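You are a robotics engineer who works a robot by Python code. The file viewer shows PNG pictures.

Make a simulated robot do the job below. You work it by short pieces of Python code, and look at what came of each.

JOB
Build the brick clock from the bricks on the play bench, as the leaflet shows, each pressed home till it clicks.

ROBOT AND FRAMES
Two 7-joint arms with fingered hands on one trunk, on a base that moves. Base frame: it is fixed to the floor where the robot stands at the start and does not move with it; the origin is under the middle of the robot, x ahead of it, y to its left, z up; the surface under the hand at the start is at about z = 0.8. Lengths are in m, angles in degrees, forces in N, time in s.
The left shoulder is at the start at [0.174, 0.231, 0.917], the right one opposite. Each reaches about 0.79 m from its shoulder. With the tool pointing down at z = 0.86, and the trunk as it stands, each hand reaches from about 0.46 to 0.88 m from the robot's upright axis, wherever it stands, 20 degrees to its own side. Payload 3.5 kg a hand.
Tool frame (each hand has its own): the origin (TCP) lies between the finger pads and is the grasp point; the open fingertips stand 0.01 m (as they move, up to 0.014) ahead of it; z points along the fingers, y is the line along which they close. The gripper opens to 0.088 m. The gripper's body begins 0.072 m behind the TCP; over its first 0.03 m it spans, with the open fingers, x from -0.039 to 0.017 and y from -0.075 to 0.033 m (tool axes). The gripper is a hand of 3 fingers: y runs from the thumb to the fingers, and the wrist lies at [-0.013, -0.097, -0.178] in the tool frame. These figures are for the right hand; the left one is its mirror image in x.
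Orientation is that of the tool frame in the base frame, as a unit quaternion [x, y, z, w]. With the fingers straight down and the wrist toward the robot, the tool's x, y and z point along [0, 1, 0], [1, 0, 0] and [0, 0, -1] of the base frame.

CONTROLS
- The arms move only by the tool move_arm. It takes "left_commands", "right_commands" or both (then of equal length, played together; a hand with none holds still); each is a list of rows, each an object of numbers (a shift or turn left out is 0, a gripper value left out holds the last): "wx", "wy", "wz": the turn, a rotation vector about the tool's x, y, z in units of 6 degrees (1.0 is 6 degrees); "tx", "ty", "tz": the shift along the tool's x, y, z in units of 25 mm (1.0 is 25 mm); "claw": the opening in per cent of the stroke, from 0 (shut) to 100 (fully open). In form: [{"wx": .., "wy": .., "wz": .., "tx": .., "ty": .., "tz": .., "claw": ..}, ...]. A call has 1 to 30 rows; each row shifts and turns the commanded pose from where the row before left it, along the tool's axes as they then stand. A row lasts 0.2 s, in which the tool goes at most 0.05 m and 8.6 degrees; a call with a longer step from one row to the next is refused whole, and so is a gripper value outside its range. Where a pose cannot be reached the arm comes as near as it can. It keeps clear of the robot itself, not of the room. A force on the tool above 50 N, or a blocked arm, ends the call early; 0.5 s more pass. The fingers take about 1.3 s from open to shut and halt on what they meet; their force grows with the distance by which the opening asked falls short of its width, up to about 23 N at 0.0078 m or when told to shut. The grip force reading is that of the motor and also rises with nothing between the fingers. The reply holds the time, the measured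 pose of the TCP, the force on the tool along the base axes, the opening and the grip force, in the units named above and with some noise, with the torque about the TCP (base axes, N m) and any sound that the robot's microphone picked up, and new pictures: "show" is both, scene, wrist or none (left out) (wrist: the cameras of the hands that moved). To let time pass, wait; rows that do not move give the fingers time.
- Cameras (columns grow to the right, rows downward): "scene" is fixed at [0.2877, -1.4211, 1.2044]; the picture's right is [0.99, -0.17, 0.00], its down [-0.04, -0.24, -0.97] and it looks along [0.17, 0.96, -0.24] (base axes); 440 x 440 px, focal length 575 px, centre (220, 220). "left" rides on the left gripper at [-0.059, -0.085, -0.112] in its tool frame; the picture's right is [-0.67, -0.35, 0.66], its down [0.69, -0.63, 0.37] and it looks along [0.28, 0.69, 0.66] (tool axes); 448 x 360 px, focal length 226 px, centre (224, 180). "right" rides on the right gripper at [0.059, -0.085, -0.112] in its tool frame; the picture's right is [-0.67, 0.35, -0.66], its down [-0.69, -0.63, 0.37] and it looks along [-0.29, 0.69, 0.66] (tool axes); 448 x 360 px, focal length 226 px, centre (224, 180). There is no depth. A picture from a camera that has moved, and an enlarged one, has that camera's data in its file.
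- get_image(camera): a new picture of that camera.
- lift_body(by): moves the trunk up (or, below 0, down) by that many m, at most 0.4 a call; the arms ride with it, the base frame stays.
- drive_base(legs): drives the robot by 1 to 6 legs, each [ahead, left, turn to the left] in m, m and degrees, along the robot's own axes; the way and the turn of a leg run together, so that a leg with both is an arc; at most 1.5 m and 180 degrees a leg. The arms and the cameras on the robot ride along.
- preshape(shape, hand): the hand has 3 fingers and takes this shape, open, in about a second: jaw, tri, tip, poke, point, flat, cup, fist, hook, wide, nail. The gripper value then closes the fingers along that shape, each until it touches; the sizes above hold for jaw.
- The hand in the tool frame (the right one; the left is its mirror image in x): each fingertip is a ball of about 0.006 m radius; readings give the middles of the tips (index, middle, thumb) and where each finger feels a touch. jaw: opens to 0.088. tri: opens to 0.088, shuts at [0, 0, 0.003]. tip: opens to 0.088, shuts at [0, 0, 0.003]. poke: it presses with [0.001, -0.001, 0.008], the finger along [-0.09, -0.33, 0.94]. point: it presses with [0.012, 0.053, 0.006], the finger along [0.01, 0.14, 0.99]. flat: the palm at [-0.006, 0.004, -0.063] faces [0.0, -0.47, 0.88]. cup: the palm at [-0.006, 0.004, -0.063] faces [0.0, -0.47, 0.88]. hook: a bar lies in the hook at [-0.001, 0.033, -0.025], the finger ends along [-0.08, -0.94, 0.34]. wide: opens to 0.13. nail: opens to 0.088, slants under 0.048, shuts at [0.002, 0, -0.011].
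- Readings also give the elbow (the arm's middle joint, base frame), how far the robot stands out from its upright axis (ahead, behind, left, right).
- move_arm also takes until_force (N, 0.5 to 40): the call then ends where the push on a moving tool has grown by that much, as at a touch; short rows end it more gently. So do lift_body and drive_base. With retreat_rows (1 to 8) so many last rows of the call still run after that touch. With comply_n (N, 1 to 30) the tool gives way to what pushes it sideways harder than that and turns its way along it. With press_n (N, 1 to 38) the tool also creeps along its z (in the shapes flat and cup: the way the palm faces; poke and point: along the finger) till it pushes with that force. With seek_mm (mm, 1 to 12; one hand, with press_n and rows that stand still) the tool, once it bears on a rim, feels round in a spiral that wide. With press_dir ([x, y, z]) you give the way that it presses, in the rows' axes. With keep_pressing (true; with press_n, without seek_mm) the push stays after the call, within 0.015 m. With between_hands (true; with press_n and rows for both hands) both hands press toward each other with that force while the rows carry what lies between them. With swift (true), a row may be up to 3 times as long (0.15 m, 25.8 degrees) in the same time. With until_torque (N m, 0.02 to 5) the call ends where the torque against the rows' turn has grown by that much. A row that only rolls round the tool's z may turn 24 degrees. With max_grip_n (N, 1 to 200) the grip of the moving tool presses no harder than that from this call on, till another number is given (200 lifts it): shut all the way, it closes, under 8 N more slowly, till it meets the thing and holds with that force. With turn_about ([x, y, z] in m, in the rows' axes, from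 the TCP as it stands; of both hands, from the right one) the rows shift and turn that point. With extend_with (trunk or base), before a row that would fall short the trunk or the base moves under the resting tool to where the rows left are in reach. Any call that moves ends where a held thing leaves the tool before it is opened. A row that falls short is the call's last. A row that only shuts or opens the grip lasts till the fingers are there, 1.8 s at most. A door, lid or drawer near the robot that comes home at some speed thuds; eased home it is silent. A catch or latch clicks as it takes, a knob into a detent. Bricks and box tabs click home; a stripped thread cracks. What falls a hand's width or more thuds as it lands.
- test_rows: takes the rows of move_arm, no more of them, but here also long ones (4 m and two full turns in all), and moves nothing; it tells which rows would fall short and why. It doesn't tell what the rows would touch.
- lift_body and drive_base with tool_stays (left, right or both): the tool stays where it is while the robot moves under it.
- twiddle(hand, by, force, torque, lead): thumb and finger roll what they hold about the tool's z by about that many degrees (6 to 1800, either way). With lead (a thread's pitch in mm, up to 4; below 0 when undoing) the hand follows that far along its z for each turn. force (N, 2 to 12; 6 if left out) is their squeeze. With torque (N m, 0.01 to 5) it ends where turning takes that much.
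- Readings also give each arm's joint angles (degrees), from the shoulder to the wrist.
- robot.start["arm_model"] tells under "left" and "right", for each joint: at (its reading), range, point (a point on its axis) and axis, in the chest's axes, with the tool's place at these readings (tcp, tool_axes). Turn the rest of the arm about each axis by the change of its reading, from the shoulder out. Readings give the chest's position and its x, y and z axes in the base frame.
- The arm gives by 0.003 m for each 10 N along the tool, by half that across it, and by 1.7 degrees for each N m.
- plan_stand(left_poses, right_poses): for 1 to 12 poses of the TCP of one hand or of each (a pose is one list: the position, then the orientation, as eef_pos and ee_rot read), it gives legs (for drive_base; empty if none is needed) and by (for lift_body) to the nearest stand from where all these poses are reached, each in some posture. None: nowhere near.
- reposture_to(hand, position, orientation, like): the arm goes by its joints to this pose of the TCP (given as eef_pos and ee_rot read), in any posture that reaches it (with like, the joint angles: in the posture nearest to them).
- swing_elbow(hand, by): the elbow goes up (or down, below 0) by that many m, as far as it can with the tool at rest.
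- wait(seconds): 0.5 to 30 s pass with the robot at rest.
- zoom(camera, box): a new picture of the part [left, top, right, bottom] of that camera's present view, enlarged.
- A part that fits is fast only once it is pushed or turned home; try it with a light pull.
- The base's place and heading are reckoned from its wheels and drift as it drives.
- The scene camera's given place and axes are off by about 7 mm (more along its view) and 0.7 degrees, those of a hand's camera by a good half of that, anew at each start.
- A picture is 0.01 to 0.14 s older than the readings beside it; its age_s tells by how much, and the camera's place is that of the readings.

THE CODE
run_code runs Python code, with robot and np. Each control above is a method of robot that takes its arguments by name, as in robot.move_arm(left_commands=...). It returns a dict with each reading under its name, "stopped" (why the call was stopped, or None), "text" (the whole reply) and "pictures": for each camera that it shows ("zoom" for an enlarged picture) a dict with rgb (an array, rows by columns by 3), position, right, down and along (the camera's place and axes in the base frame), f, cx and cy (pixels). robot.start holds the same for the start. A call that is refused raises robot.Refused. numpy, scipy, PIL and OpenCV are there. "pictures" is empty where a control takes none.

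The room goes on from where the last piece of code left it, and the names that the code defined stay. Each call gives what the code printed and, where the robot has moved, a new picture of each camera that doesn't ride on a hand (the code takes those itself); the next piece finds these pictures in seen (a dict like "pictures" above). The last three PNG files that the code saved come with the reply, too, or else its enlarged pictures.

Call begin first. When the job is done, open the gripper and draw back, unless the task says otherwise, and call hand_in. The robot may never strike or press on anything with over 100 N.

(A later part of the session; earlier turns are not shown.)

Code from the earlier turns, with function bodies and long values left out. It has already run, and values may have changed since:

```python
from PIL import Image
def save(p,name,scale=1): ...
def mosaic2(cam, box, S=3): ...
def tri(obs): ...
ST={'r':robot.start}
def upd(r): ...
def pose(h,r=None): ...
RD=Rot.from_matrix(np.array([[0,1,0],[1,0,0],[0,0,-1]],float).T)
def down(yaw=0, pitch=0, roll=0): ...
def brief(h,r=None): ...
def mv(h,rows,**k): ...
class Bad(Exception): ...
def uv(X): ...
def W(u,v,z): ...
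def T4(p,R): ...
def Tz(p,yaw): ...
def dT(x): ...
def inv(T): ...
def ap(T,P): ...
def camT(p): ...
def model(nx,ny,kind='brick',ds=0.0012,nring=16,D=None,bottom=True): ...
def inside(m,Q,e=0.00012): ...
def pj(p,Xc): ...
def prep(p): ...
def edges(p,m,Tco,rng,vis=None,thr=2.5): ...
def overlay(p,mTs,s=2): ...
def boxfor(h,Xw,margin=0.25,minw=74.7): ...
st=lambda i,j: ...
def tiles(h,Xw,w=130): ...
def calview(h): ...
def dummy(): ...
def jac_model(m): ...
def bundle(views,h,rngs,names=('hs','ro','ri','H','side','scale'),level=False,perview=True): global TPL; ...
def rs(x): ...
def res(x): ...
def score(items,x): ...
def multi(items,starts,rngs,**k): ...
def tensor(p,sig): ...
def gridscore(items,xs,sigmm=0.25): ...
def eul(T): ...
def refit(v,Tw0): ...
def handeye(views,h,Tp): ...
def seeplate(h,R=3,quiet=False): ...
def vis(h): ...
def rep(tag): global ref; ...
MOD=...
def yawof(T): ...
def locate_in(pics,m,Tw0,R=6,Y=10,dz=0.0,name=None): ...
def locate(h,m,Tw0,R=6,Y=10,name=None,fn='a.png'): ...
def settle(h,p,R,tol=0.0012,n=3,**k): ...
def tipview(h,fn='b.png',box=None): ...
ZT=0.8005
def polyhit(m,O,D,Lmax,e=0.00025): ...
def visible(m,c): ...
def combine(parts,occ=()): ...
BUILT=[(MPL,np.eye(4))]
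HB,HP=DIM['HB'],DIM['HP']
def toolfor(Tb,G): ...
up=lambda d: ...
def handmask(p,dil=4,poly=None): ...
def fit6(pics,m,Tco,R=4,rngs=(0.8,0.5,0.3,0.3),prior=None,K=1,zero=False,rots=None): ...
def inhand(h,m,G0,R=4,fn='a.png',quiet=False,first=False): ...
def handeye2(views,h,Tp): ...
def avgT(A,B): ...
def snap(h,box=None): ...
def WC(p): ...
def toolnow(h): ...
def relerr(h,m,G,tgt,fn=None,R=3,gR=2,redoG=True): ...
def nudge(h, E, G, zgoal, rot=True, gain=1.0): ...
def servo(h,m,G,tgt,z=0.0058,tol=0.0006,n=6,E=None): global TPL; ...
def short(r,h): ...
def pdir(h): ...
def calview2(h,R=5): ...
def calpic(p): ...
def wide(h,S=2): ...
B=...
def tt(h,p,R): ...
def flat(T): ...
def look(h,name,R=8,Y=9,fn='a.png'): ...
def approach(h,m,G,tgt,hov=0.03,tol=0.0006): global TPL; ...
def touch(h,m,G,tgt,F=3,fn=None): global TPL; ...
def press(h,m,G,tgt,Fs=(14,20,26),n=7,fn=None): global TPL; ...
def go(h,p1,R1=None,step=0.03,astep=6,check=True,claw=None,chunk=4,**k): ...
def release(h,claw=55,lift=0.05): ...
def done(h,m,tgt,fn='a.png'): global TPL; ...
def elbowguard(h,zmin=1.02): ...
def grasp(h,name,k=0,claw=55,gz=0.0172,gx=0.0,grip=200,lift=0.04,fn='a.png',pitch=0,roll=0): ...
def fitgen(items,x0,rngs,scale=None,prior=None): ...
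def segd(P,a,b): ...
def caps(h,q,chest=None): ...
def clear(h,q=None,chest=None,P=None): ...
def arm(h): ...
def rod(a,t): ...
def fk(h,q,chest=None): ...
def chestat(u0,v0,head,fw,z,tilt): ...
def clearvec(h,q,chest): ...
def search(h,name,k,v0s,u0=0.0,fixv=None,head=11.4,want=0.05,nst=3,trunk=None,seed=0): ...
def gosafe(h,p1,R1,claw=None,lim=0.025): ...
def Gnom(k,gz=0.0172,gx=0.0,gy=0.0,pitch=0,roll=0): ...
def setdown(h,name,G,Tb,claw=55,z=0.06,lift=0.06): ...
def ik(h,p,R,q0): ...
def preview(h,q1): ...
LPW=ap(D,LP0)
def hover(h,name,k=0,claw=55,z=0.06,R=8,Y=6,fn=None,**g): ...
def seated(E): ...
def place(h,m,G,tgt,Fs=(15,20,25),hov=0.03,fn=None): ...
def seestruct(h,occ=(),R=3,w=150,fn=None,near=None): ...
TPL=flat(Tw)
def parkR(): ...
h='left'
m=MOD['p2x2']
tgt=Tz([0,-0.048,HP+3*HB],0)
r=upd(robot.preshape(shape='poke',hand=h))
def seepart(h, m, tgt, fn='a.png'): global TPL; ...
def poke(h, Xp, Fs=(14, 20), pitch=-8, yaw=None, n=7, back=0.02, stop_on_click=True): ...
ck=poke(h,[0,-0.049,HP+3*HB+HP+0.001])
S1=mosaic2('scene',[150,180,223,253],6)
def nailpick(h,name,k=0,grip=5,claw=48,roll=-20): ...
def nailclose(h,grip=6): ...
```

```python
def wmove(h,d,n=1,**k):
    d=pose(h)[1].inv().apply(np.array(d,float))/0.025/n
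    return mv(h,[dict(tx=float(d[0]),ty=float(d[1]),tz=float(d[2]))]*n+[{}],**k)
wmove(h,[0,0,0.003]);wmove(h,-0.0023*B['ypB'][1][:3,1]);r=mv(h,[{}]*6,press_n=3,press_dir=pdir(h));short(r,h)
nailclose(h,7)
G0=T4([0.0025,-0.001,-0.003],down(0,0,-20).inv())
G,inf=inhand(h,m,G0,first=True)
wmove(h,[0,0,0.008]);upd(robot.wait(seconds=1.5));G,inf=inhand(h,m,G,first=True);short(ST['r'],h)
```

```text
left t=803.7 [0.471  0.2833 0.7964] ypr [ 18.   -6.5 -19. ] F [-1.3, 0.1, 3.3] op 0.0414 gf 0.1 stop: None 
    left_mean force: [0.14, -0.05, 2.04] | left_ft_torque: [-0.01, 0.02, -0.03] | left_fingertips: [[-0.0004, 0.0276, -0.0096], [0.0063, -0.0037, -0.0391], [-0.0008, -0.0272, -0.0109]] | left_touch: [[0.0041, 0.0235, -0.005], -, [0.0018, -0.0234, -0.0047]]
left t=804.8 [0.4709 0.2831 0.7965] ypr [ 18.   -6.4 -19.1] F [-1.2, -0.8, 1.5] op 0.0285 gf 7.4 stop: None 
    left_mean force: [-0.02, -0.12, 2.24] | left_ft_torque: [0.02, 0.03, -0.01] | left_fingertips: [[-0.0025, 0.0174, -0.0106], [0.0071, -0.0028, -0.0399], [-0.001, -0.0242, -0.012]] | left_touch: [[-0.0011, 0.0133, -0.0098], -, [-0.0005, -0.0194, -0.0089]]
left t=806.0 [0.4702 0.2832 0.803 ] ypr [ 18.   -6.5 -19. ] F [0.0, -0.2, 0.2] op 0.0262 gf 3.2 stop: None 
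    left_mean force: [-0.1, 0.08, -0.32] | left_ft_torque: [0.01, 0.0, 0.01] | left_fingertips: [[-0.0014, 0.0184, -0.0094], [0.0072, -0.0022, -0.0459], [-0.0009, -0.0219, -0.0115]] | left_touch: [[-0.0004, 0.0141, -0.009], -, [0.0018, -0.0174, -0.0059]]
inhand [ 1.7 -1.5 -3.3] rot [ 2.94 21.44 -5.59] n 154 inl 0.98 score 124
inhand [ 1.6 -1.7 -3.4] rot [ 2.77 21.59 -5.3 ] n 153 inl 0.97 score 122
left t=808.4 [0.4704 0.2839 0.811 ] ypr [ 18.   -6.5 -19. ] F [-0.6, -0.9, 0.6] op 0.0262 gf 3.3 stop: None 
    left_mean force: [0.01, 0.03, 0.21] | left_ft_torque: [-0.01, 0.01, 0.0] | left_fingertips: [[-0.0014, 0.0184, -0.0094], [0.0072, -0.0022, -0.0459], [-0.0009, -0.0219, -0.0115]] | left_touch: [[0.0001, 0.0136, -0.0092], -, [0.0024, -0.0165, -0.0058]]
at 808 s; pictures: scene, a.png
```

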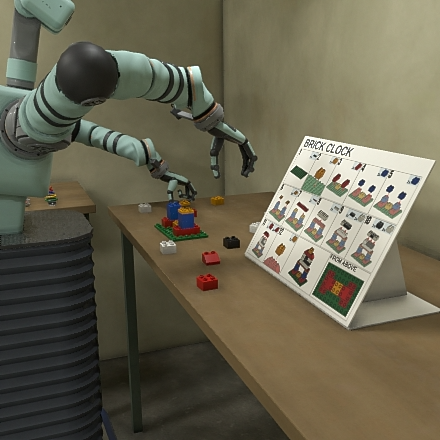

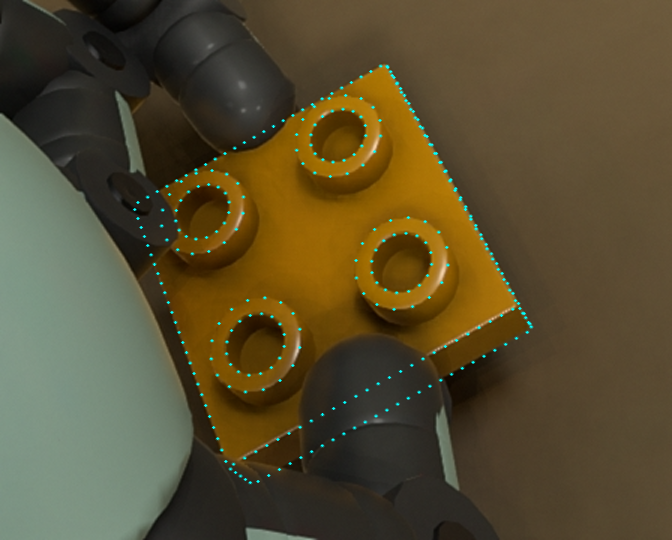

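```python
wmove(h,[0,0,-0.006])
r=mv(h,[dict(claw=0),{},{}],max_grip_n=8);upd(robot.wait(seconds=1));short(ST['r'],h);G,inf=inhand(h,m,G,first=True)
for i in range(2):
    mv(h,[dict(tx=0.3),dict(tx=-0.3),dict(ty=0.3),dict(ty=-0.3),dict(tz=-0.2),dict(tz=0.2)]);upd(robot.wait(seconds=1));G,inf=inhand(h,m,G,first=True,fn='a.png');short(ST['r'],h)
```

```text
left t=810.5 [0.4693 0.2825 0.8052] ypr [ 18.   -6.5 -19. ] F [-0.3, -0.6, -0.9] op 0.0262 gf 3.2 stop: None 
    left_mean force: [-0.09, 0.03, 0.15] | left_ft_torque: [0.01, -0.02, -0.02] | left_fingertips: [[-0.0014, 0.0184, -0.0094], [0.0072, -0.0022, -0.0459], [-0.0009, -0.0219, -0.0115]] | left_touch: [[0.0004, 0.0142, -0.0089], -, [0.002, -0.0169, -0.0064]]
inhand [ 1.7 -1.6 -3.3] rot [ 2.9  21.55 -5.56] n 158 inl 0.97 score 126
inhand [ 1.7 -1.7 -3.4] rot [ 2.82 21.73 -5.47] n 154 inl 0.99 score 124
left t=813.1 [0.4704 0.2819 0.8058] ypr [ 18.   -6.5 -19. ] F [-0.8, 0.1, 0.1] op 0.0262 gf 3.7 stop: None 
    left_mean force: [-0.13, 0.1, -0.08] | left_ft_torque: [0.01, -0.04, 0.02] | left_fingertips: [[-0.0014, 0.0184, -0.0094], [0.0072, -0.0022, -0.0459], [-0.0009, -0.0219, -0.0115]] | left_touch: [[0.0004, 0.0138, -0.0077], -, [0.0016, -0.0168, -0.0061]]
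inhand [ 1.7 -1.6 -3.3] rot [ 2.92 21.84 -5.66] n 157 inl 0.99 score 129
left t=815.7 [0.4697 0.2822 0.8052] ypr [ 18.   -6.5 -19. ] F [0.2, 0.5, 0.0] op 0.0262 gf 3.7 stop: None 
    left_mean force: [-0.13, 0.17, -0.48] | left_ft_torque: [0.01, -0.01, -0.02] | left_fingertips: [[-0.0014, 0.0184, -0.0094], [0.0072, -0.0022, -0.0459], [-0.0009, -0.0219, -0.0115]] | left_touch: [[-0.0003, 0.0137, -0.0079], -, [0.0022, -0.0164, -0.0046]]
at 816 s; pictures: scene, a.png
```

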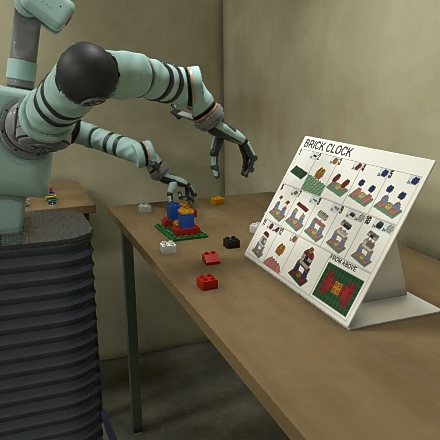

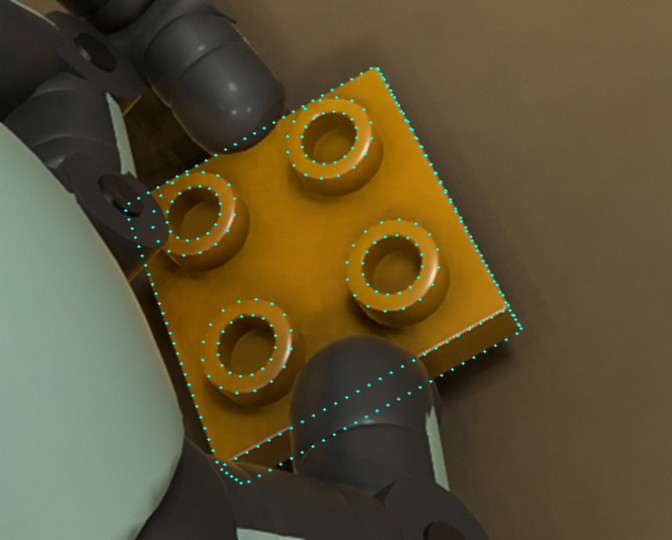

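```python
tgt=Tz([0,0.048,HP+3*HB],0)
wmove(h,[0,0,0.03],n=4)
Tb=Tz(toolnow(h)[:3,3]+[0,0,0.07],15);go(h,*toolfor(Tb,G),step=0.012,astep=3);arm(h)
G,inf=inhand(h,m,G,fn=None)
go(h,*toolfor(TPL@up(0.035)@tgt,G),step=0.015,astep=3);arm(h)
E,G=approach(h,m,G,tgt,hov=0.03,tol=0.0005)
E,G=touch(h,m,G,tgt,F=2)
ok,E,G=press(h,m,G,tgt,Fs=(3,),n=4);short(ST['r'],h);dummy()
```

```text
left [62.3, 80.1, -53.8, 117.7, 82.8, -61.1, 88.5] elbow [0.223 0.464 1.1  ] j6 [0.423 0.259 1.073] leaflet/wall cam 0.498 palm 0.339
inhand [ 3.2 -1.1 -1.5] rot [ 2.84 28.15 -0.45] n 143 inl 0.99 score 118
   left [70.8, 47.9, -64.3, 134.4, 62.2, -96.9, 141.7] elbow [0.329 0.349 1.026] j6 [0.317 0.062 1.053] leaflet/wall fing 0.299 palm 0.434
err mm [-1.2 -0.5 29.3] ypr [2.11 1.18 2.93] | G [ 2.9 -1.2 -1.3] inl 0.97/149 | plate [0.4269 0.0142 0.8008] [12.49  0.16 -0.07] inl 0.81/3592
err mm [-0.5 -0.   9.2] ypr [ 0.27 -0.07  0.54] | G [ 2.9 -1.2 -1.3] inl 0.00/0 | plate [0.4271 0.0143 0.8007] [12.52  0.03 -0.12] inl 0.81/3103
err mm [ 0.  -0.4  6.2] ypr [-0.07  0.06 -0.34] | G [ 2.9 -1.2 -1.3] inl 0.00/0 | plate [0.4271 0.0137 0.8   ] [12.5   0.08 -0.23] inl 0.80/3016
left t=828.1 [0.4195 0.0564 0.8701] ypr [ 10.7  -6.9 -30.8] F [0.1, -1.0, -0.5] op 0.0246 gf 3.3 stop: stopped in row 4 (left hand): the force on the tool changed by as much as was asked; the commanded pose now lies on the row's line, as far along as the tool got 
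err mm [ 0.  -0.1  3.9] ypr [0.29 0.2  2.79] | G [ 3.2 -1.1 -1.3] inl 0.99/150 | plate [0.4273 0.0134 0.8009] [12.34  0.14 -0.11] inl 0.81/3001
left t=829.4 [0.4197 0.0577 0.869 ] ypr [ 10.5  -7.  -30.9] F [0.7, -0.2, 3.8] op 0.0247 gf 8.0 stop: None 
err mm [-0.1 -0.1  3.3] ypr [ 0.41  0.16 -0.21] | G [ 3.2 -1.2 -1.6] inl 0.99/145 | plate [0.4277 0.0136 0.8003] [12.36  0.08 -0.18] inl 0.80/2955
left t=829.4 [0.4197 0.0577 0.869 ] ypr [ 10.5  -7.  -30.9] F [0.7, -0.2, 3.8] op 0.0247 gf 8.0 stop: None 
    left_mean force: [0.29, -0.15, 2.81] | left_ft_torque: [0.04, 0.0, -0.08] | left_fingertips: [[-0.0012, 0.018, -0.0102], [0.0071, -0.0019, -0.0479], [-0.0013, -0.0206, -0.0103]] | left_touch: [[0.002, 0.0155, -0.0052], -, [0.0017, -0.0168, -0.0047]]
at 829 s; pictures: scene, a.png
```

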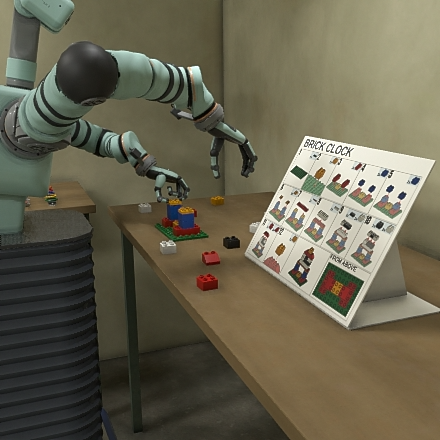

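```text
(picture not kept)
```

```python
ok,E,G=press(h,m,G,tgt,Fs=(11,));print(ok)
release(h,claw=54,lift=0.045)
r=upd(robot.preshape(shape='poke',hand=h))
go(h,(TPL@tgt)[:3,3]+[0,0,0.05],down(12));elbowguard(h,1.06);arm(h)
E=seepart(h,m,tgt)
```

```text
left t=831.2 [0.4198 0.0583 0.8651] ypr [ 10.4  -7.1 -30.9] F [0.1, -0.1, 10.9] op 0.0253 gf 7.6 stop: None 
err mm [-0.2 -0.2  1.5] ypr [ 0.65  1.34 -3.88] | G [ 2.3 -1.3 -2.2] inl 0.99/144 | plate [0.4278 0.0143 0.8002] [12.4   0.14 -0.13] inl 0.79/2860
False
left t=833.7 [0.4199 0.058  0.8647] ypr [ 10.6  -7.1 -30.8] F [-0.1, -0.2, 0.5] op 0.0484 gf 0.0 stop: None 
left t=835.1 [0.419  0.0576 0.9093] ypr [ 10.6  -7.1 -30.8] F [0.4, 0.0, 0.4] op 0.0484 gf 0.0 stop: None 
   left [92.7, 39.2, -74.8, 126.6, 92.9, -122.0, 147.1] elbow [0.377 0.277 1.11 ] j6 [ 0.321 -0.009  1.095] leaflet/wall fing 0.305 palm 0.434
part err [ 0.  -0.1  1.2] [ 0.52  1.01 -3.45] inl 0.98/264 plate [0.4288 0.0126 0.7994] [12.41  0.05 -0.15] 0.82
at 839 s; pictures: scene, a.png
```

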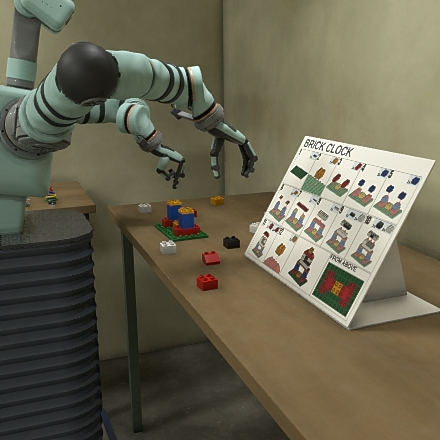

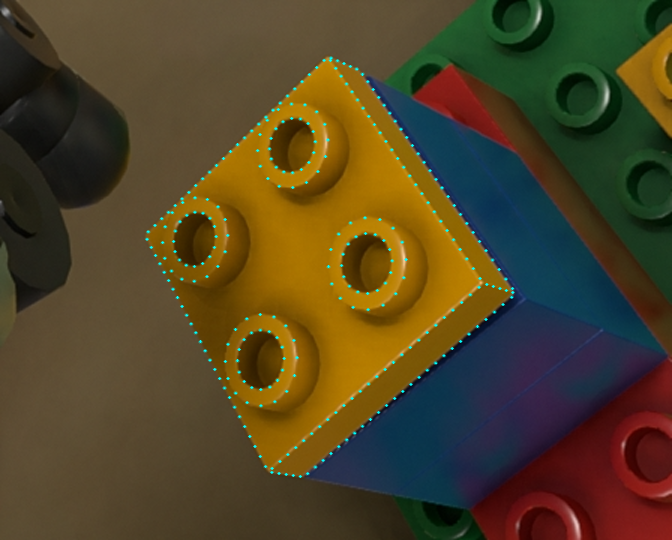

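```python
ck=poke(h,[0.001,0.047,HP+3*HB+HP+0.001]);print(ck)
go(h,(TPL@tgt)[:3,3]+[0,0,0.05],down(12));E=seepart(h,m,tgt,fn=None)
if ck: BUILT.append((m,tgt))
S1=mosaic2('scene',[150,180,223,253],6);save(S1,'b.png',1.5)
for hh,ro in(('left',-20),('left',0),('right',0),('right',20)):
    tt(hh,B['rp'][1][:3,3]+[0,0,-0.004],down(12,0,ro))
print(uv(B['rp'][1][:3,3]))
```

```text
tip at [-1.9594 -0.4206  6.6691] True
left t=845.4 [0.4176 0.0602 0.8801] ypr [12.5 -8.4  1.8] F [0.7, 1.3, 16.4] op 0.0001 gf 0.1 stop: None ['heard: click']
   tip [-1.7241 -0.1142  3.8242] [-0.0017, -0.0004, 0.0034]
True
part err [ 0. -0.  0.] [ 0.26 -0.17  0.19] inl 1.00/252 plate [0.4289 0.0122 0.801 ] [12.21  0.07 -0.17] 0.82
left [ 0.741 -0.078  0.796] left hand would fall short: row 9, 10 (row 9: the arm is stretched; short by 0.029 m and 2.0 degrees; the last pose is in reach with the trunk moved by -0.15 m; with extend_with the robot looks for a place from which the rows are in reach)
left [ 0.741 -0.078  0.796] left hand would fall short: row 8, 9, 10 (row 8: the arm is stretched; short by 0.02 m and 0.0 degrees; no clear posture reaches the last pose from here; it does with the base 0.1 m ahead and 0.0 to the left and the trunk moved by -0.15; with extend_with the robot looks for a place from which the rows are in reach)
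right [ 0.741 -0.078  0.796] every row is in reach
right [ 0.741 -0.078  0.796] every row is in reach
[ 0.7121 -0.2179  0.8005]
at 848 s; pictures: scene, b.png
```

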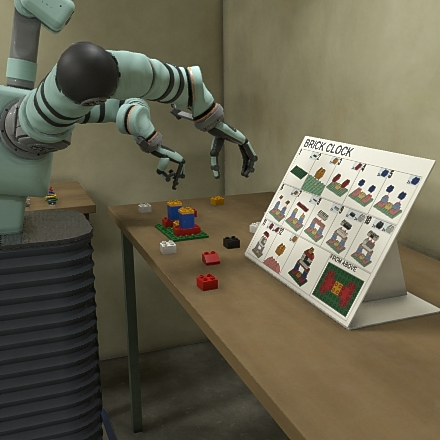

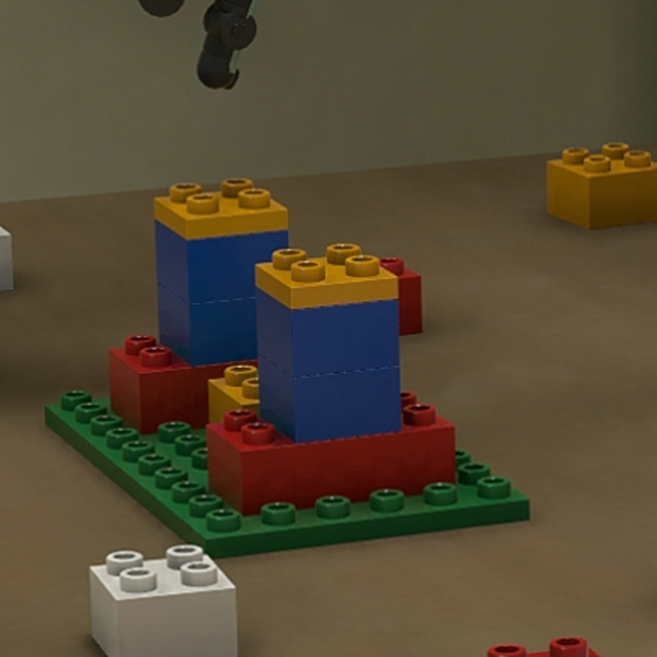

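```python
go(h,W(0.46,0.10,0.97),down(11));upd(robot.preshape(shape='jaw',hand=h));arm(h)
r=upd(robot.drive_base(legs=[[0,-0.16,0]]));print(r['stopped'],r['robot x, y, heading'],uv([*r['robot x, y, heading'][:2],0]));arm('right');arm('left')
def reloc(h,R=10):
    global TPL,LPW
    upd(robot.wait(seconds=0.5));Tw,inf=seestruct(h,R=R,fn='a.png');D=flat(Tw)@inv(TPL);print('shift',Tw[:3,3]-TPL[:3,3],yawof(D),inf['inl']);TPL=flat(Tw)
    for k in B: B[k][1]=D@B[k][1]
    LPW=ap(D,LPW)
go(h,W(0.45,-0.03,0.95),down(11));arm(h)
reloc(h)
```

```text
left [85.7, 64.7, -60.8, 131.9, 94.3, -109.3, 119.8] elbow [0.306 0.396 1.128] j6 [0.358 0.113 1.148] leaflet/wall palm 0.417 palm 0.398
None [0.0304, -0.1892, 11.4] [-0.0063 -0.1915  0.    ]
   right [90.1, 107.4, -72.3, 133.0, 95.3, -69.8, 76.1] elbow [ 0.135 -0.713  1.206] j6 [ 0.347 -0.535  1.177] leaflet/wall fing 0.093 palm 0.408
   left [85.2, 65.3, -60.4, 132.1, 94.0, -108.8, 119.2] elbow [0.309 0.239 1.126] j6 [ 0.359 -0.049  1.149] leaflet/wall fing 0.264 palm 0.397
   left [79.7, 70.6, -59.2, 135.9, 89.7, -104.7, 116.0] elbow [0.286 0.265 1.121] j6 [ 0.349 -0.012  1.13 ] leaflet/wall fing 0.297 palm 0.407
shift [-0.0006  0.0016 -0.0004] 0.09652668469406514 0.7414757351614649
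at 855 s; pictures: scene, a.png
```

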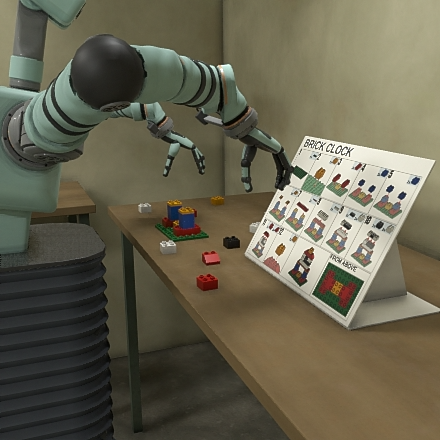

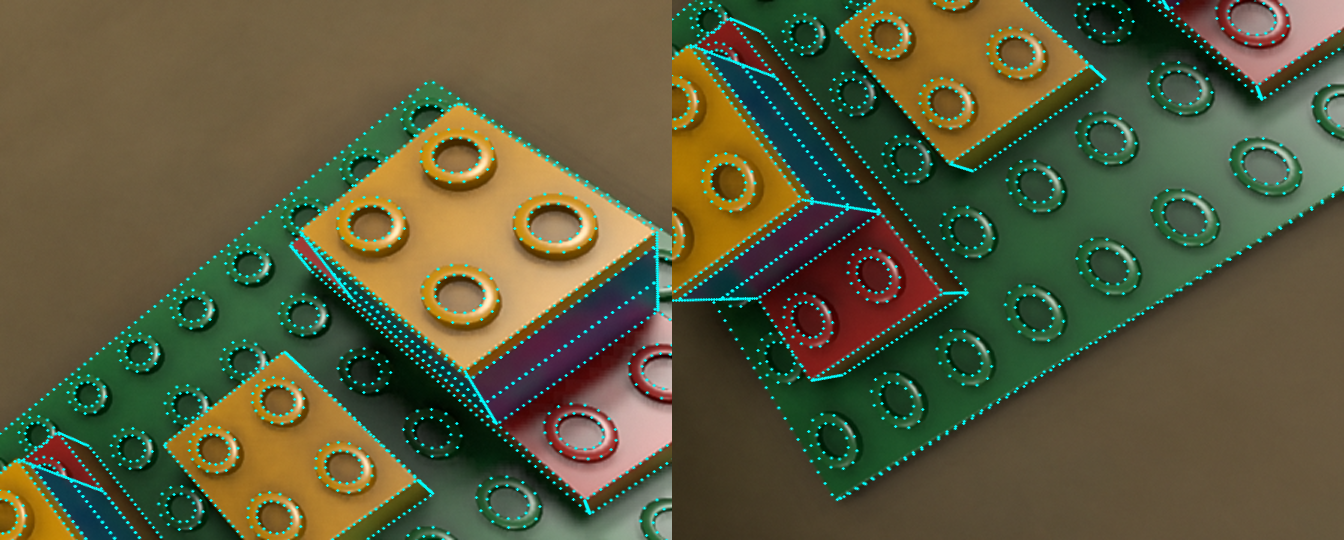

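```python
def sclear(h):
    P=ap(TPL,np.vstack([ap(T,q['P'][::5]) for q,T in BUILT]));c=caps(h,ST['r'][h+'_joint angles'])
    d={k:segd(P,a,b)-r_ for k,(a,b,r_) in c.items() if k not in('fing','thumb')};k=min(d,key=d.get);return k,d[k]
def arm(h):
    r=ST['r'];c=clear(h);print('  ',h,np.round(r[h+'_joint angles']).astype(int),'elbow',uv(r[h+'_elbow']).round(3),'leaflet %s %.3f'%c[0],'model %s %.3f'%sclear(h))
def nailpick(h,name,k=0,grip=5,claw=48,roll=-22):
    m=MOD[B[name][0]]
    G0=T4([0.0018*np.sign(-roll),-0.001,-0.004],down(90*k,0,roll).inv())
    p,R=toolfor(B[name][1],G0);gosafe(h,p+[0,0,0.06],R,claw=claw);mv(h,[dict(claw=claw)])
    T,inf=look(h,name,R=6,Y=3,fn='b.png');p,R=toolfor(B[name][1],G0)
    go(h,p+[0,0,0.018],R,step=0.012);arm(h)
    T,inf=look(h,name,R=3,Y=3,fn=None);p,R=toolfor(B[name][1],G0)
    r=go(h,p+[0,0,0.005],R,step=0.005,until_force=4);brief(h)
    for i in range(3):
        T,inf=look(h,name,R=2,Y=2,fn=None);Tt=toolnow(h);d=toolfor(T,G0)[0]-Tt[:3,3];print(d);d[2]=0
        if abs(d[:2]).max()<0.0007: break
        wmove(h,d)
    r=mv(h,[{}]*10,press_n=3,press_dir=pdir(h));short(r,h);arm(h)
    T,inf=look(h,name,R=2,Y=2,fn='a.png');print('G',(inv(toolnow(h))@T)[:3,3])
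    return G0
gosafe(h,W(0.58,-0.13,0.93),down(12,0,-15));upd(robot.swing_elbow(hand=h,by=0.04))
upd(robot.preshape(shape='nail',hand=h));mv(h,[dict(claw=48)])
G0=nailpick(h,'rp')
```

```text
left [ 79  47 -57 102  76 -87 102] elbow [0.35  0.177 1.068] leaflet thumb 0.180 model flange 0.144
   left [ 87  18 -64  44  74 -53  70] elbow [0.38  0.026 1.048] leaflet cam 0.071 model fore 0.115
loc rp [ 0.7415 -0.0731  0.8003] uv [ 0.7139 -0.2133] yaw 12.2 n 488 inl 0.75
   left [ 85  14 -64  35  73 -47  64] elbow [0.37  0.005 1.03 ] leaflet cam 0.079 model fore 0.088
loc rp [ 0.7409 -0.0733  0.8002] uv [ 0.7133 -0.2133] yaw 12.2 n 483 inl 0.80
left t=873.8 [ 0.7423 -0.0762  0.8031] ypr [ 11.   -4.2 -21.5] F [0.1, -0.1, 0.3] op 0.043 gf 0.0 stop: None 
loc rp [ 0.7411 -0.0733  0.8007] uv [ 0.7135 -0.2133] yaw 12.0 n 481 inl 0.80
[ 0.001  -0.0003 -0.0055]
loc rp [ 0.7406 -0.0738  0.8003] uv [ 0.7129 -0.2138] yaw 12.3 n 492 inl 0.79
[ 0.0003  0.0002 -0.0053]
left t=877.5 [ 0.7431 -0.0767  0.7957] ypr [ 11.2  -4.2 -21.6] F [-0.4, 0.6, 3.1] op 0.0431 gf 0.0 stop: None 
    left_mean force: [0.03, 0.1, 1.39] | left_ft_torque: [0.0, 0.03, -0.01] | left_fingertips: [[0.0, 0.0272, -0.0118], [0.008, -0.0033, -0.0382], [-0.0008, -0.0282, -0.0125]] | left_touch: [[0.0038, 0.0244, -0.005], -, [0.0015, -0.0236, -0.0035]]
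   left [ 84  11 -63  30  73 -44  58] elbow [ 0.365 -0.01   1.021] leaflet cam 0.082 model fore 0.078
loc rp [ 0.7414 -0.0737  0.7994] uv [ 0.7137 -0.2139] yaw 12.2 n 478 inl 0.73
G [ 0.001  -0.0009 -0.0044]
at 878 s; pictures: scene, b.png, a.png
```

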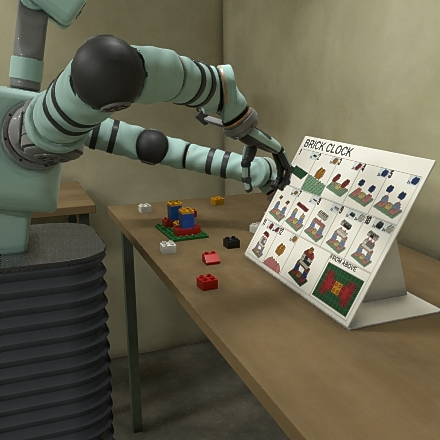

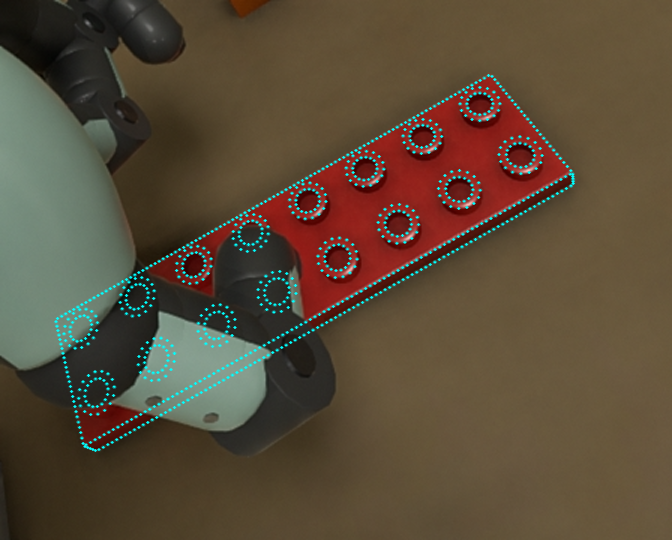

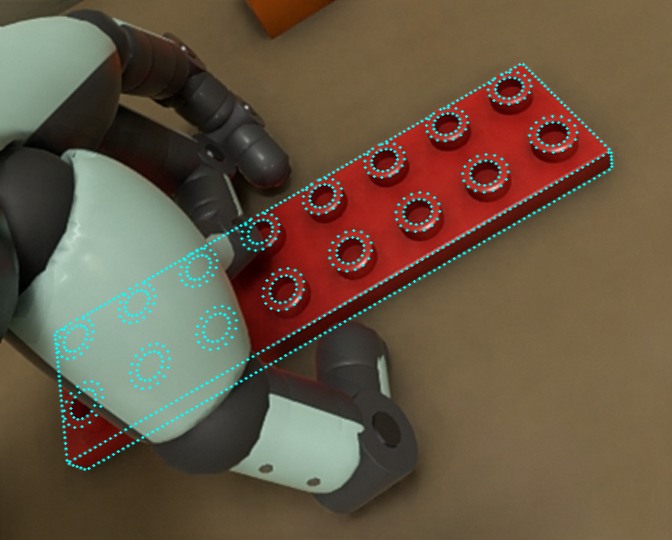

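```python
m=MOD['p2x8']
def tilt(h,G): 
    T=toolnow(h)@G;print('   bottom z %.1f mm'%((T[2,3]-ZT)*1e3),'ypr',eul(Tz([0,0,0],-yawof(T))@T))
nailclose(h,7)
G=T4([0.0018,-0.001,-0.003],down(0,0,-22).inv())
G,inf=inhand(h,m,G,first=True);tilt(h,G)
wmove(h,[0,0,0.008]);upd(robot.wait(seconds=1.5));G,inf=inhand(h,m,G,first=True);tilt(h,G);short(ST['r'],h)
```

```text
left t=879.1 [ 0.7434 -0.0768  0.7966] ypr [ 11.2  -4.2 -21.6] F [0.3, -0.2, 1.2] op 0.0296 gf 6.7 stop: None 
    left_mean force: [0.22, 0.09, 2.49] | left_ft_torque: [0.02, 0.02, 0.0] | left_fingertips: [[-0.0022, 0.0178, -0.0106], [0.0079, -0.003, -0.0422], [-0.0012, -0.0235, -0.0122]] | left_touch: [[-0.001, 0.0136, -0.0108], -, [0.0004, -0.0202, -0.0095]]
left t=880.3 [ 0.7434 -0.0766  0.8034] ypr [ 11.2  -4.2 -21.6] F [-0.4, -0.5, 0.1] op 0.0261 gf 2.8 stop: None 
    left_mean force: [-0.25, 0.13, 0.03] | left_ft_torque: [0.02, 0.04, -0.03] | left_fingertips: [[-0.0012, 0.0177, -0.0099], [0.0071, -0.003, -0.046], [-0.0009, -0.0228, -0.0108]] | left_touch: [[0.0024, 0.0138, -0.0059], -, [0.0017, -0.0167, -0.0049]]
inhand [ 2.3 -1.5 -1.7] rot [-0.2  25.31 -0.27] n 506 inl 0.81 score 356
   bottom z 3.4 mm ypr [ 0.   -0.01  3.38]
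inhand [ 2.4 -1.5 -1.7] rot [-0.19 25.86 -0.25] n 510 inl 0.83 score 381
   bottom z 11.7 mm ypr [ 0.   -0.01  3.98]
left t=882.4 [ 0.7423 -0.0763  0.812 ] ypr [ 11.2  -4.3 -21.5] F [-0.1, -0.7, -0.4] op 0.0261 gf 2.3 stop: None 
    left_mean force: [-0.09, 0.07, -0.22] | left_ft_torque: [-0.01, -0.01, 0.0] | left_fingertips: [[-0.0012, 0.0177, -0.0099], [0.0071, -0.003, -0.046], [-0.0009, -0.0228, -0.0108]] | left_touch: [[0.0024, 0.0143, -0.0055], -, [0.0022, -0.0164, -0.005]]
at 882 s; pictures: scene, a.png
```

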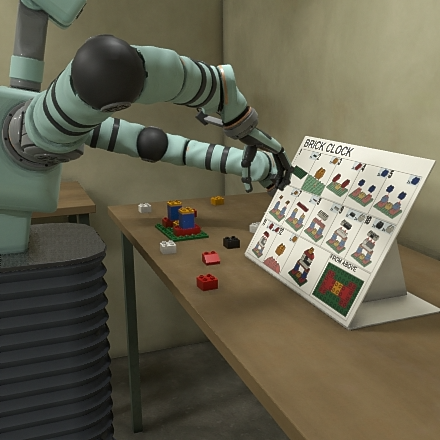

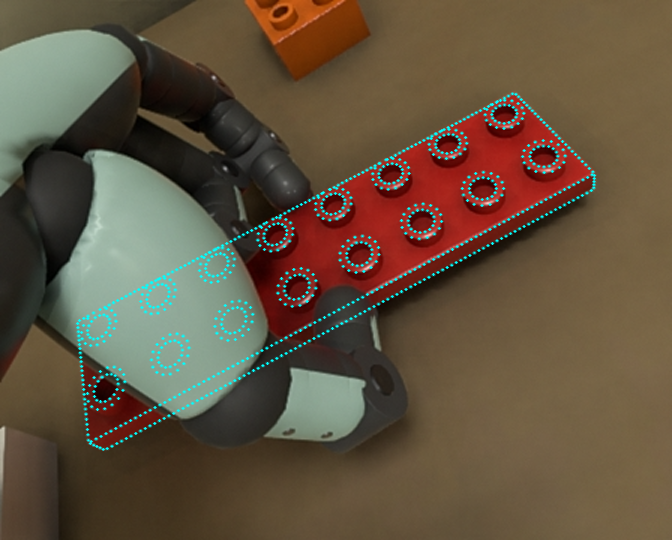

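```python
mv(h,[dict(tx=0.3),dict(tx=-0.3),dict(ty=0.3),dict(ty=-0.3),dict(tz=-0.2),dict(tz=0.2)]);upd(robot.wait(seconds=2));G,inf=inhand(h,m,G,first=True,fn=None);tilt(h,G);short(ST['r'],h)
assert abs(eul(G@inv(T4([0,0,0],RD.inv())))[1]-26)<6
wmove(h,[0,0,0.035],n=5);G,inf=inhand(h,m,G,fn=None);tilt(h,G)
go(h,*toolfor(Tz(W(0.55,-0.12,0.90),12),G),step=0.012,astep=3,chunk=30);arm(h)
upd(robot.wait(seconds=0.5));G,inf=inhand(h,m,G,first=True,fn=None);tilt(h,G)
r=upd(robot.lift_body(by=0.11,tool_stays='both'));print(r['stopped'],r['trunk travel left (down, up)']);arm('left');arm('right')
upd(robot.wait(seconds=0.5));G,inf=inhand(h,m,G,first=True);tilt(h,G);short(ST['r'],h)
```

```text
inhand [ 2.5 -1.5 -1.7] rot [-0.21 26.97 -0.2 ] n 512 inl 0.85 score 378
   bottom z 10.7 mm ypr [-0.    0.04  5.12]
left t=886.0 [ 0.7433 -0.0755  0.8114] ypr [ 11.2  -4.2 -21.5] F [-0.2, -0.2, 0.2] op 0.026 gf 3.4 stop: None 
    left_mean force: [0.16, -0.09, -0.25] | left_ft_torque: [0.0, 0.01, 0.02] | left_fingertips: [[-0.0012, 0.0177, -0.0099], [0.0071, -0.0037, -0.0447], [-0.0009, -0.0228, -0.0108]] | left_touch: [[0.0022, 0.0137, -0.0062], -, [0.0017, -0.0166, -0.0055]]
inhand [ 2.6 -1.4 -1.7] rot [-0.19 28.34 -0.21] n 510 inl 0.82 score 375
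   bottom z 46.1 mm ypr [ 0.01 -0.1   6.46]
   left [ 71  55 -59 111  66 -66 104] elbow [0.312 0.227 1.047] leaflet fing 0.187 model flange 0.093
inhand [ 2.8 -1.8 -1.5] rot [ 0.65 30.33 -1.09] n 505 inl 0.73 score 343
   bottom z 99.4 mm ypr [ 0.03 -0.94  1.83]
None [-0.296, 0.158]
   left [ 58  44 -67  92  53 -49  94] elbow [0.277 0.196 1.108] leaflet fing 0.186 model flange 0.093
   right [ 73  93 -83 125  68 -57  84] elbow [ 0.154 -0.711  1.281] leaflet fing 0.093 model cam 0.387
inhand [ 2.3 -1.1 -0.9] rot [ -1.41 -12.91   0.47] n 515 inl 0.72 score 340
   bottom z 98.4 mm ypr [-0.09  1.51  3.59]
left t=895.1 [ 0.5653 -0.0157  0.8994] ypr [ 10.3  -5.4 -28.2] F [-0.1, -0.3, -0.3] op 0.0237 gf 2.5 stop: None 
    left_mean force: [0.13, 0.21, -0.08] | left_ft_torque: [0.01, 0.0, 0.0] | left_fingertips: [[-0.0023, 0.0177, -0.0084], [0.007, -0.0022, -0.0445], [-0.0017, -0.0212, -0.0104]] | left_touch: [[0.0016, 0.0153, -0.0032], -, [0.0011, -0.016, -0.0053]]
at 895 s; pictures: scene, a.png
```

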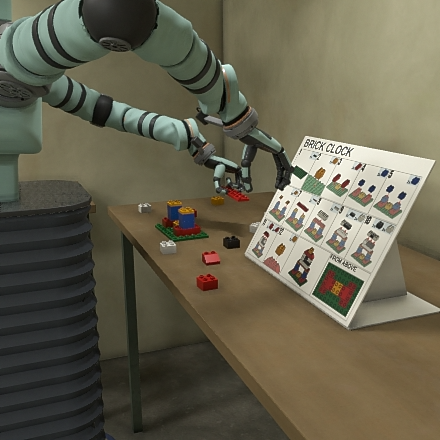

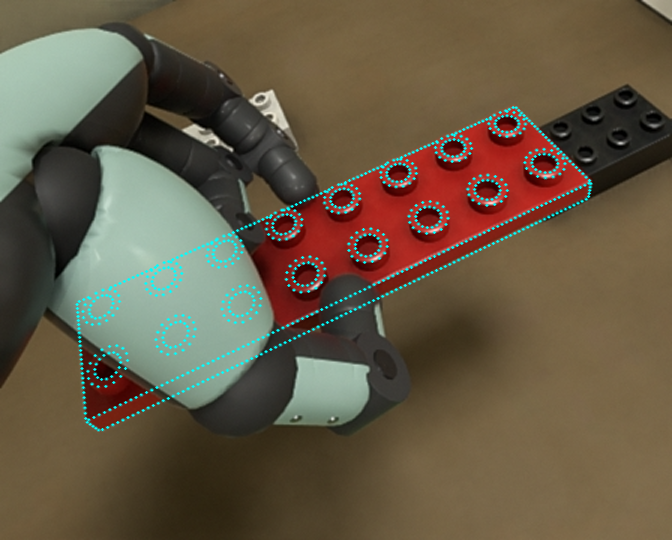

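```python
tgt=Tz([0,0,2*HP+3*HB],0)
go(h,*toolfor(TPL@up(0.022)@tgt,G),step=0.015,astep=3,chunk=30);arm(h)
upd(robot.wait(seconds=0.5));G,inf=inhand(h,m,G,first=True,fn=None)
E,G,Tw=relerr(h,m,G,tgt,R=4,redoG=False);TPL=flat(Tw)
for z in (0.009,0.0065,0.0062,0.006,0.006):
    nudge(h,E,G,z);E,G,Tw=relerr(h,m,G,tgt,fn=1);TPL=flat(Tw)
    if z<0.008 and np.hypot(*E[:2,3])<0.0006 and abs(eul(E)[0])<0.4 and abs(eul(E)[2])<1.2: break
arm(h)
```

```text
left [ 37  60 -60 122  36 -51 107] elbow [0.181 0.28  1.094] leaflet fing 0.253 model palm 0.050
inhand [ 2.4 -1.1 -0.8] rot [ -1.57 -12.37   0.33] n 508 inl 0.77 score 368
err mm [-1.6  1.  22.8] ypr [ 0.44 -0.03  1.16] | G [ 2.4 -1.1 -0.8] inl 0.00/0 | plate [0.4283 0.0148 0.8009] [12.06  0.12 -0.14] inl 0.83/2706
err mm [-0.6 -0.1  8.9] ypr [-1.42 -4.19  0.07] | G [ 3.  -1.7 -1.3] inl 0.85/504 | plate [0.4282 0.0147 0.7995] [12.19  0.1  -0.01] inl 0.85/2065
err mm [ 1.1 -0.1  7.1] ypr [-0.1  -0.28  0.16] | G [ 3.1 -1.7 -1.3] inl 0.82/491 | plate [0.4284 0.0139 0.7999] [12.16  0.17 -0.18] inl 0.83/2003
err mm [0.2 0.5 5.2] ypr [0.51 0.62 0.59] | G [ 3.4 -1.5 -0.9] inl 0.83/500 | plate [0.4284 0.0143 0.8   ] [12.15  0.18 -0.12] inl 0.86/1941
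err mm [-0.3 -0.6  6.8] ypr [ 0.51  0.46 -0.07] | G [ 3.4 -1.5 -1. ] inl 0.82/497 | plate [0.4276 0.014  0.8001] [12.08  0.21 -0.19] inl 0.86/1933
err mm [0.5 0.5 6.1] ypr [-0.2  -0.16 -0.35] | G [ 3.3 -1.5 -1. ] inl 0.83/499 | plate [0.4279 0.0142 0.8007] [12.18  0.2  -0.1 ] inl 0.84/2051
   left [ 37  59 -61 117  38 -46 104] elbow [0.182 0.275 1.09 ] leaflet fing 0.248 model palm 0.032
at 901 s; pictures: scene, a.png, b.png
```

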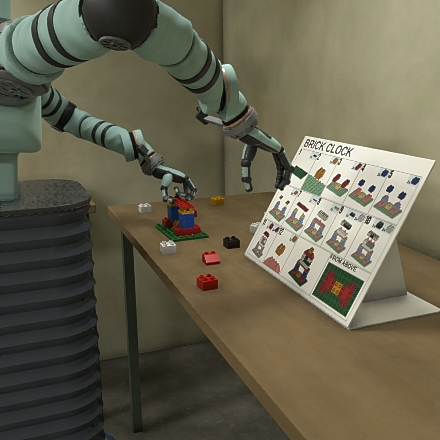

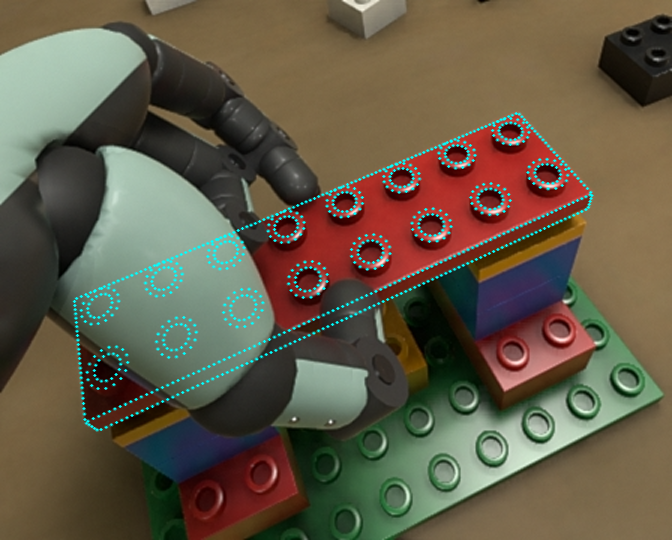

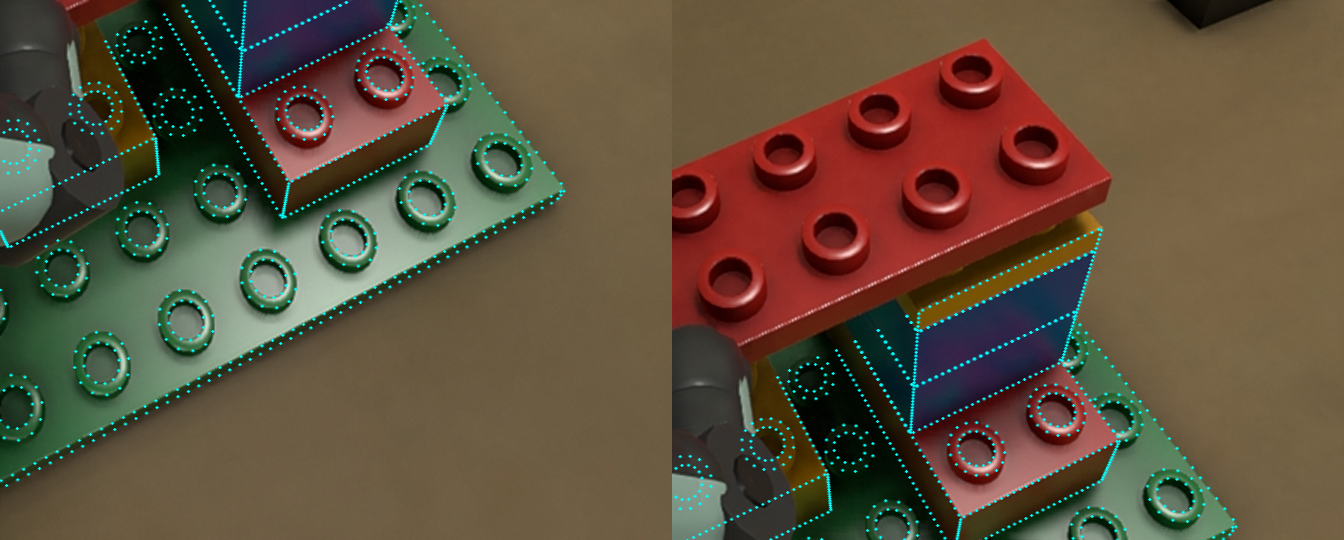

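```python
nudge(h,E,G,0.0048,rot=False,gain=0.8);E,G,Tw=relerr(h,m,G,tgt);TPL=flat(Tw)
if np.hypot(*E[:2,3])>0.0006:
    nudge(h,E,G,0.0048,rot=False,gain=0.8);E,G,Tw=relerr(h,m,G,tgt);TPL=flat(Tw)
r=mv(h,[{}]*6,press_n=2,press_dir=pdir(h));short(r,h)
E,G,Tw=relerr(h,m,G,tgt);TPL=flat(Tw)
S1=mosaic2('scene',[150,170,223,243],6);save(S1,'a.png',1.5)
```

```text
err mm [-0.1 -1.2  4.7] ypr [ 1.51  0.68 -0.34] | G [ 2.7 -1.7 -0.9] inl 0.82/516 | plate [0.4282 0.0142 0.8007] [12.14  0.16 -0.07] inl 0.83/1978
err mm [ 0.3 -0.1  5.2] ypr [ 1.56  0.67 -0.81] | G [ 2.7 -1.7 -0.9] inl 0.81/520 | plate [0.428  0.0149 0.7994] [12.2   0.16 -0.07] inl 0.85/1951
left t=903.9 [0.4328 0.012  0.8757] ypr [ 10.6  -4.9 -33.8] F [-0.7, -0.6, 1.9] op 0.024 gf 3.4 stop: None 
    left_mean force: [-0.18, 0.02, 1.18] | left_ft_torque: [0.01, -0.01, -0.05] | left_fingertips: [[-0.001, 0.0169, -0.0096], [0.007, -0.0022, -0.0445], [-0.0027, -0.0216, -0.0103]] | left_touch: [[0.0018, 0.0139, -0.0047], -, [0.0012, -0.0175, -0.0037]]
err mm [ 0.3 -0.   4.2] ypr [1.56 0.37 0.21] | G [ 2.6 -1.7 -1.1] inl 0.80/518 | plate [0.4285 0.0149 0.8002] [12.11  0.14 -0.15] inl 0.85/1992
at 904 s; pictures: scene, a.png
```

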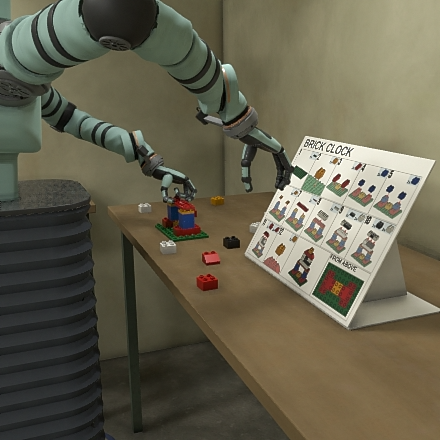

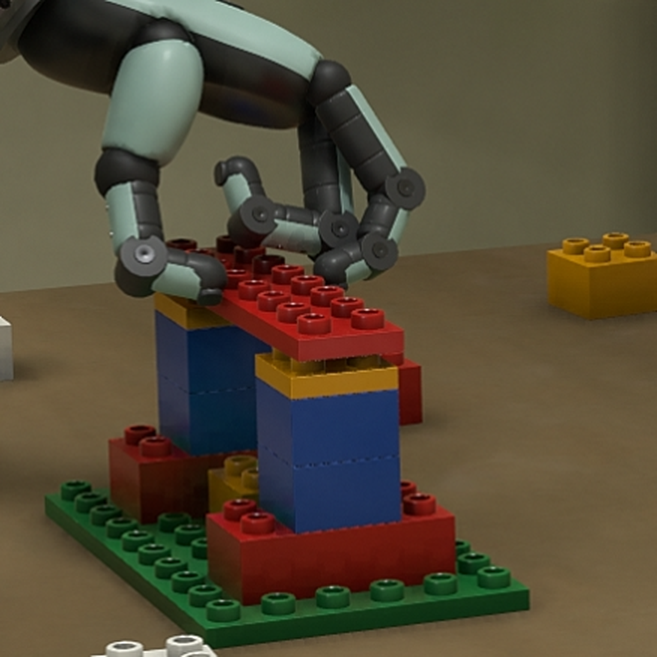

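```python
def okyaw(E,L): return np.hypot(abs(E[0,3])+abs(np.radians(eul(E)[0]))*L,E[1,3])
for i in range(6):
    E2=Tz(E[:3,3],eul(E)[0]) if i else Tz(E[:3,3],eul(E)[0])
    G2=G@inv(E)@E2
    nudge(h,E2,G2,0.0058,gain=0.85);E,G,Tw=relerr(h,m,G,tgt);TPL=flat(Tw)
    if okyaw(E,0.048)<0.0007: break
r=mv(h,[{}]*8,press_n=2.5,press_dir=pdir(h));short(r,h)
E,G,Tw=relerr(h,m,G,tgt);TPL=flat(Tw);dummy()
```

```text
err mm [-0.2 -0.   4.3] ypr [-0.23  1.81 -0.5 ] | G [ 2.6 -0.9 -1. ] inl 0.81/513 | plate [0.4298 0.0151 0.8001] [11.09  0.18 -0.09] inl 0.85/1963
left t=906.2 [0.4301 0.0126 0.8744] ypr [  9.5  -4.1 -33.9] F [0.6, -0.2, 1.5] op 0.0244 gf 7.1 stop: None 
    left_mean force: [0.36, -0.21, 2.14] | left_ft_torque: [0.03, -0.04, -0.01] | left_fingertips: [[-0.0006, 0.0183, -0.0098], [0.0062, -0.0009, -0.0481], [-0.0021, -0.021, -0.0111]] | left_touch: [[0.0016, 0.0149, -0.0046], -, [0.0014, -0.0166, -0.0047]]
err mm [ 0.  -0.   3.4] ypr [0.05 1.54 0.14] | G [ 2.8 -0.9 -1.2] inl 0.83/512 | plate [0.4288 0.0153 0.7998] [10.88  0.16 -0.12] inl 0.85/1830
at 906 s; pictures: scene, a.png
```

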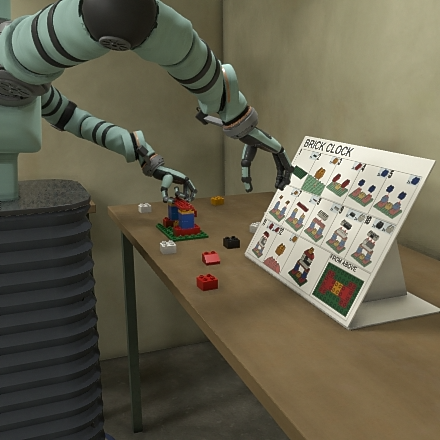

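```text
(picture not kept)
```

```python
ok,E,G=press(h,m,G,tgt,Fs=(8,));print(ok)
release(h,claw=54,lift=0.045)
go(h,(TPL@tgt)[:3,3]+[0,0,0.055],down(11));upd(robot.preshape(shape='poke',hand=h));arm(h)
E=seepart(h,m,tgt)
```

```text
left t=907.9 [0.431  0.0129 0.8728] ypr [  9.3  -4.1 -34.1] F [0.7, -0.3, 9.1] op 0.025 gf 7.7 stop: None 
err mm [ 0.  -0.1  3.1] ypr [0.04 0.73 0.16] | G [ 2.3 -0.9 -1.8] inl 0.84/500 | plate [0.4295 0.0155 0.7995] [10.85  0.16 -0.25] inl 0.85/1895
False
left t=910.5 [0.4308 0.0129 0.8731] ypr [  9.5  -4.1 -33.9] F [-0.5, -0.1, 2.3] op 0.0483 gf 0.0 stop: None 
left t=911.9 [0.4287 0.0132 0.9175] ypr [  9.5  -4.1 -33.9] F [0.8, -0.1, 0.5] op 0.0483 gf 0.0 stop: None 
   left [  60   52  -71  125   61 -100  117] elbow [0.266 0.227 1.135] leaflet fing 0.258 model palm 0.095
part err [ 0.1 -0.2  3.1] [0.01 1.21 0.15] inl 0.79/726 plate [0.4291 0.0151 0.8004] [10.83 -0.09 -0.19] 0.78
at 916 s; pictures: scene, a.png
```

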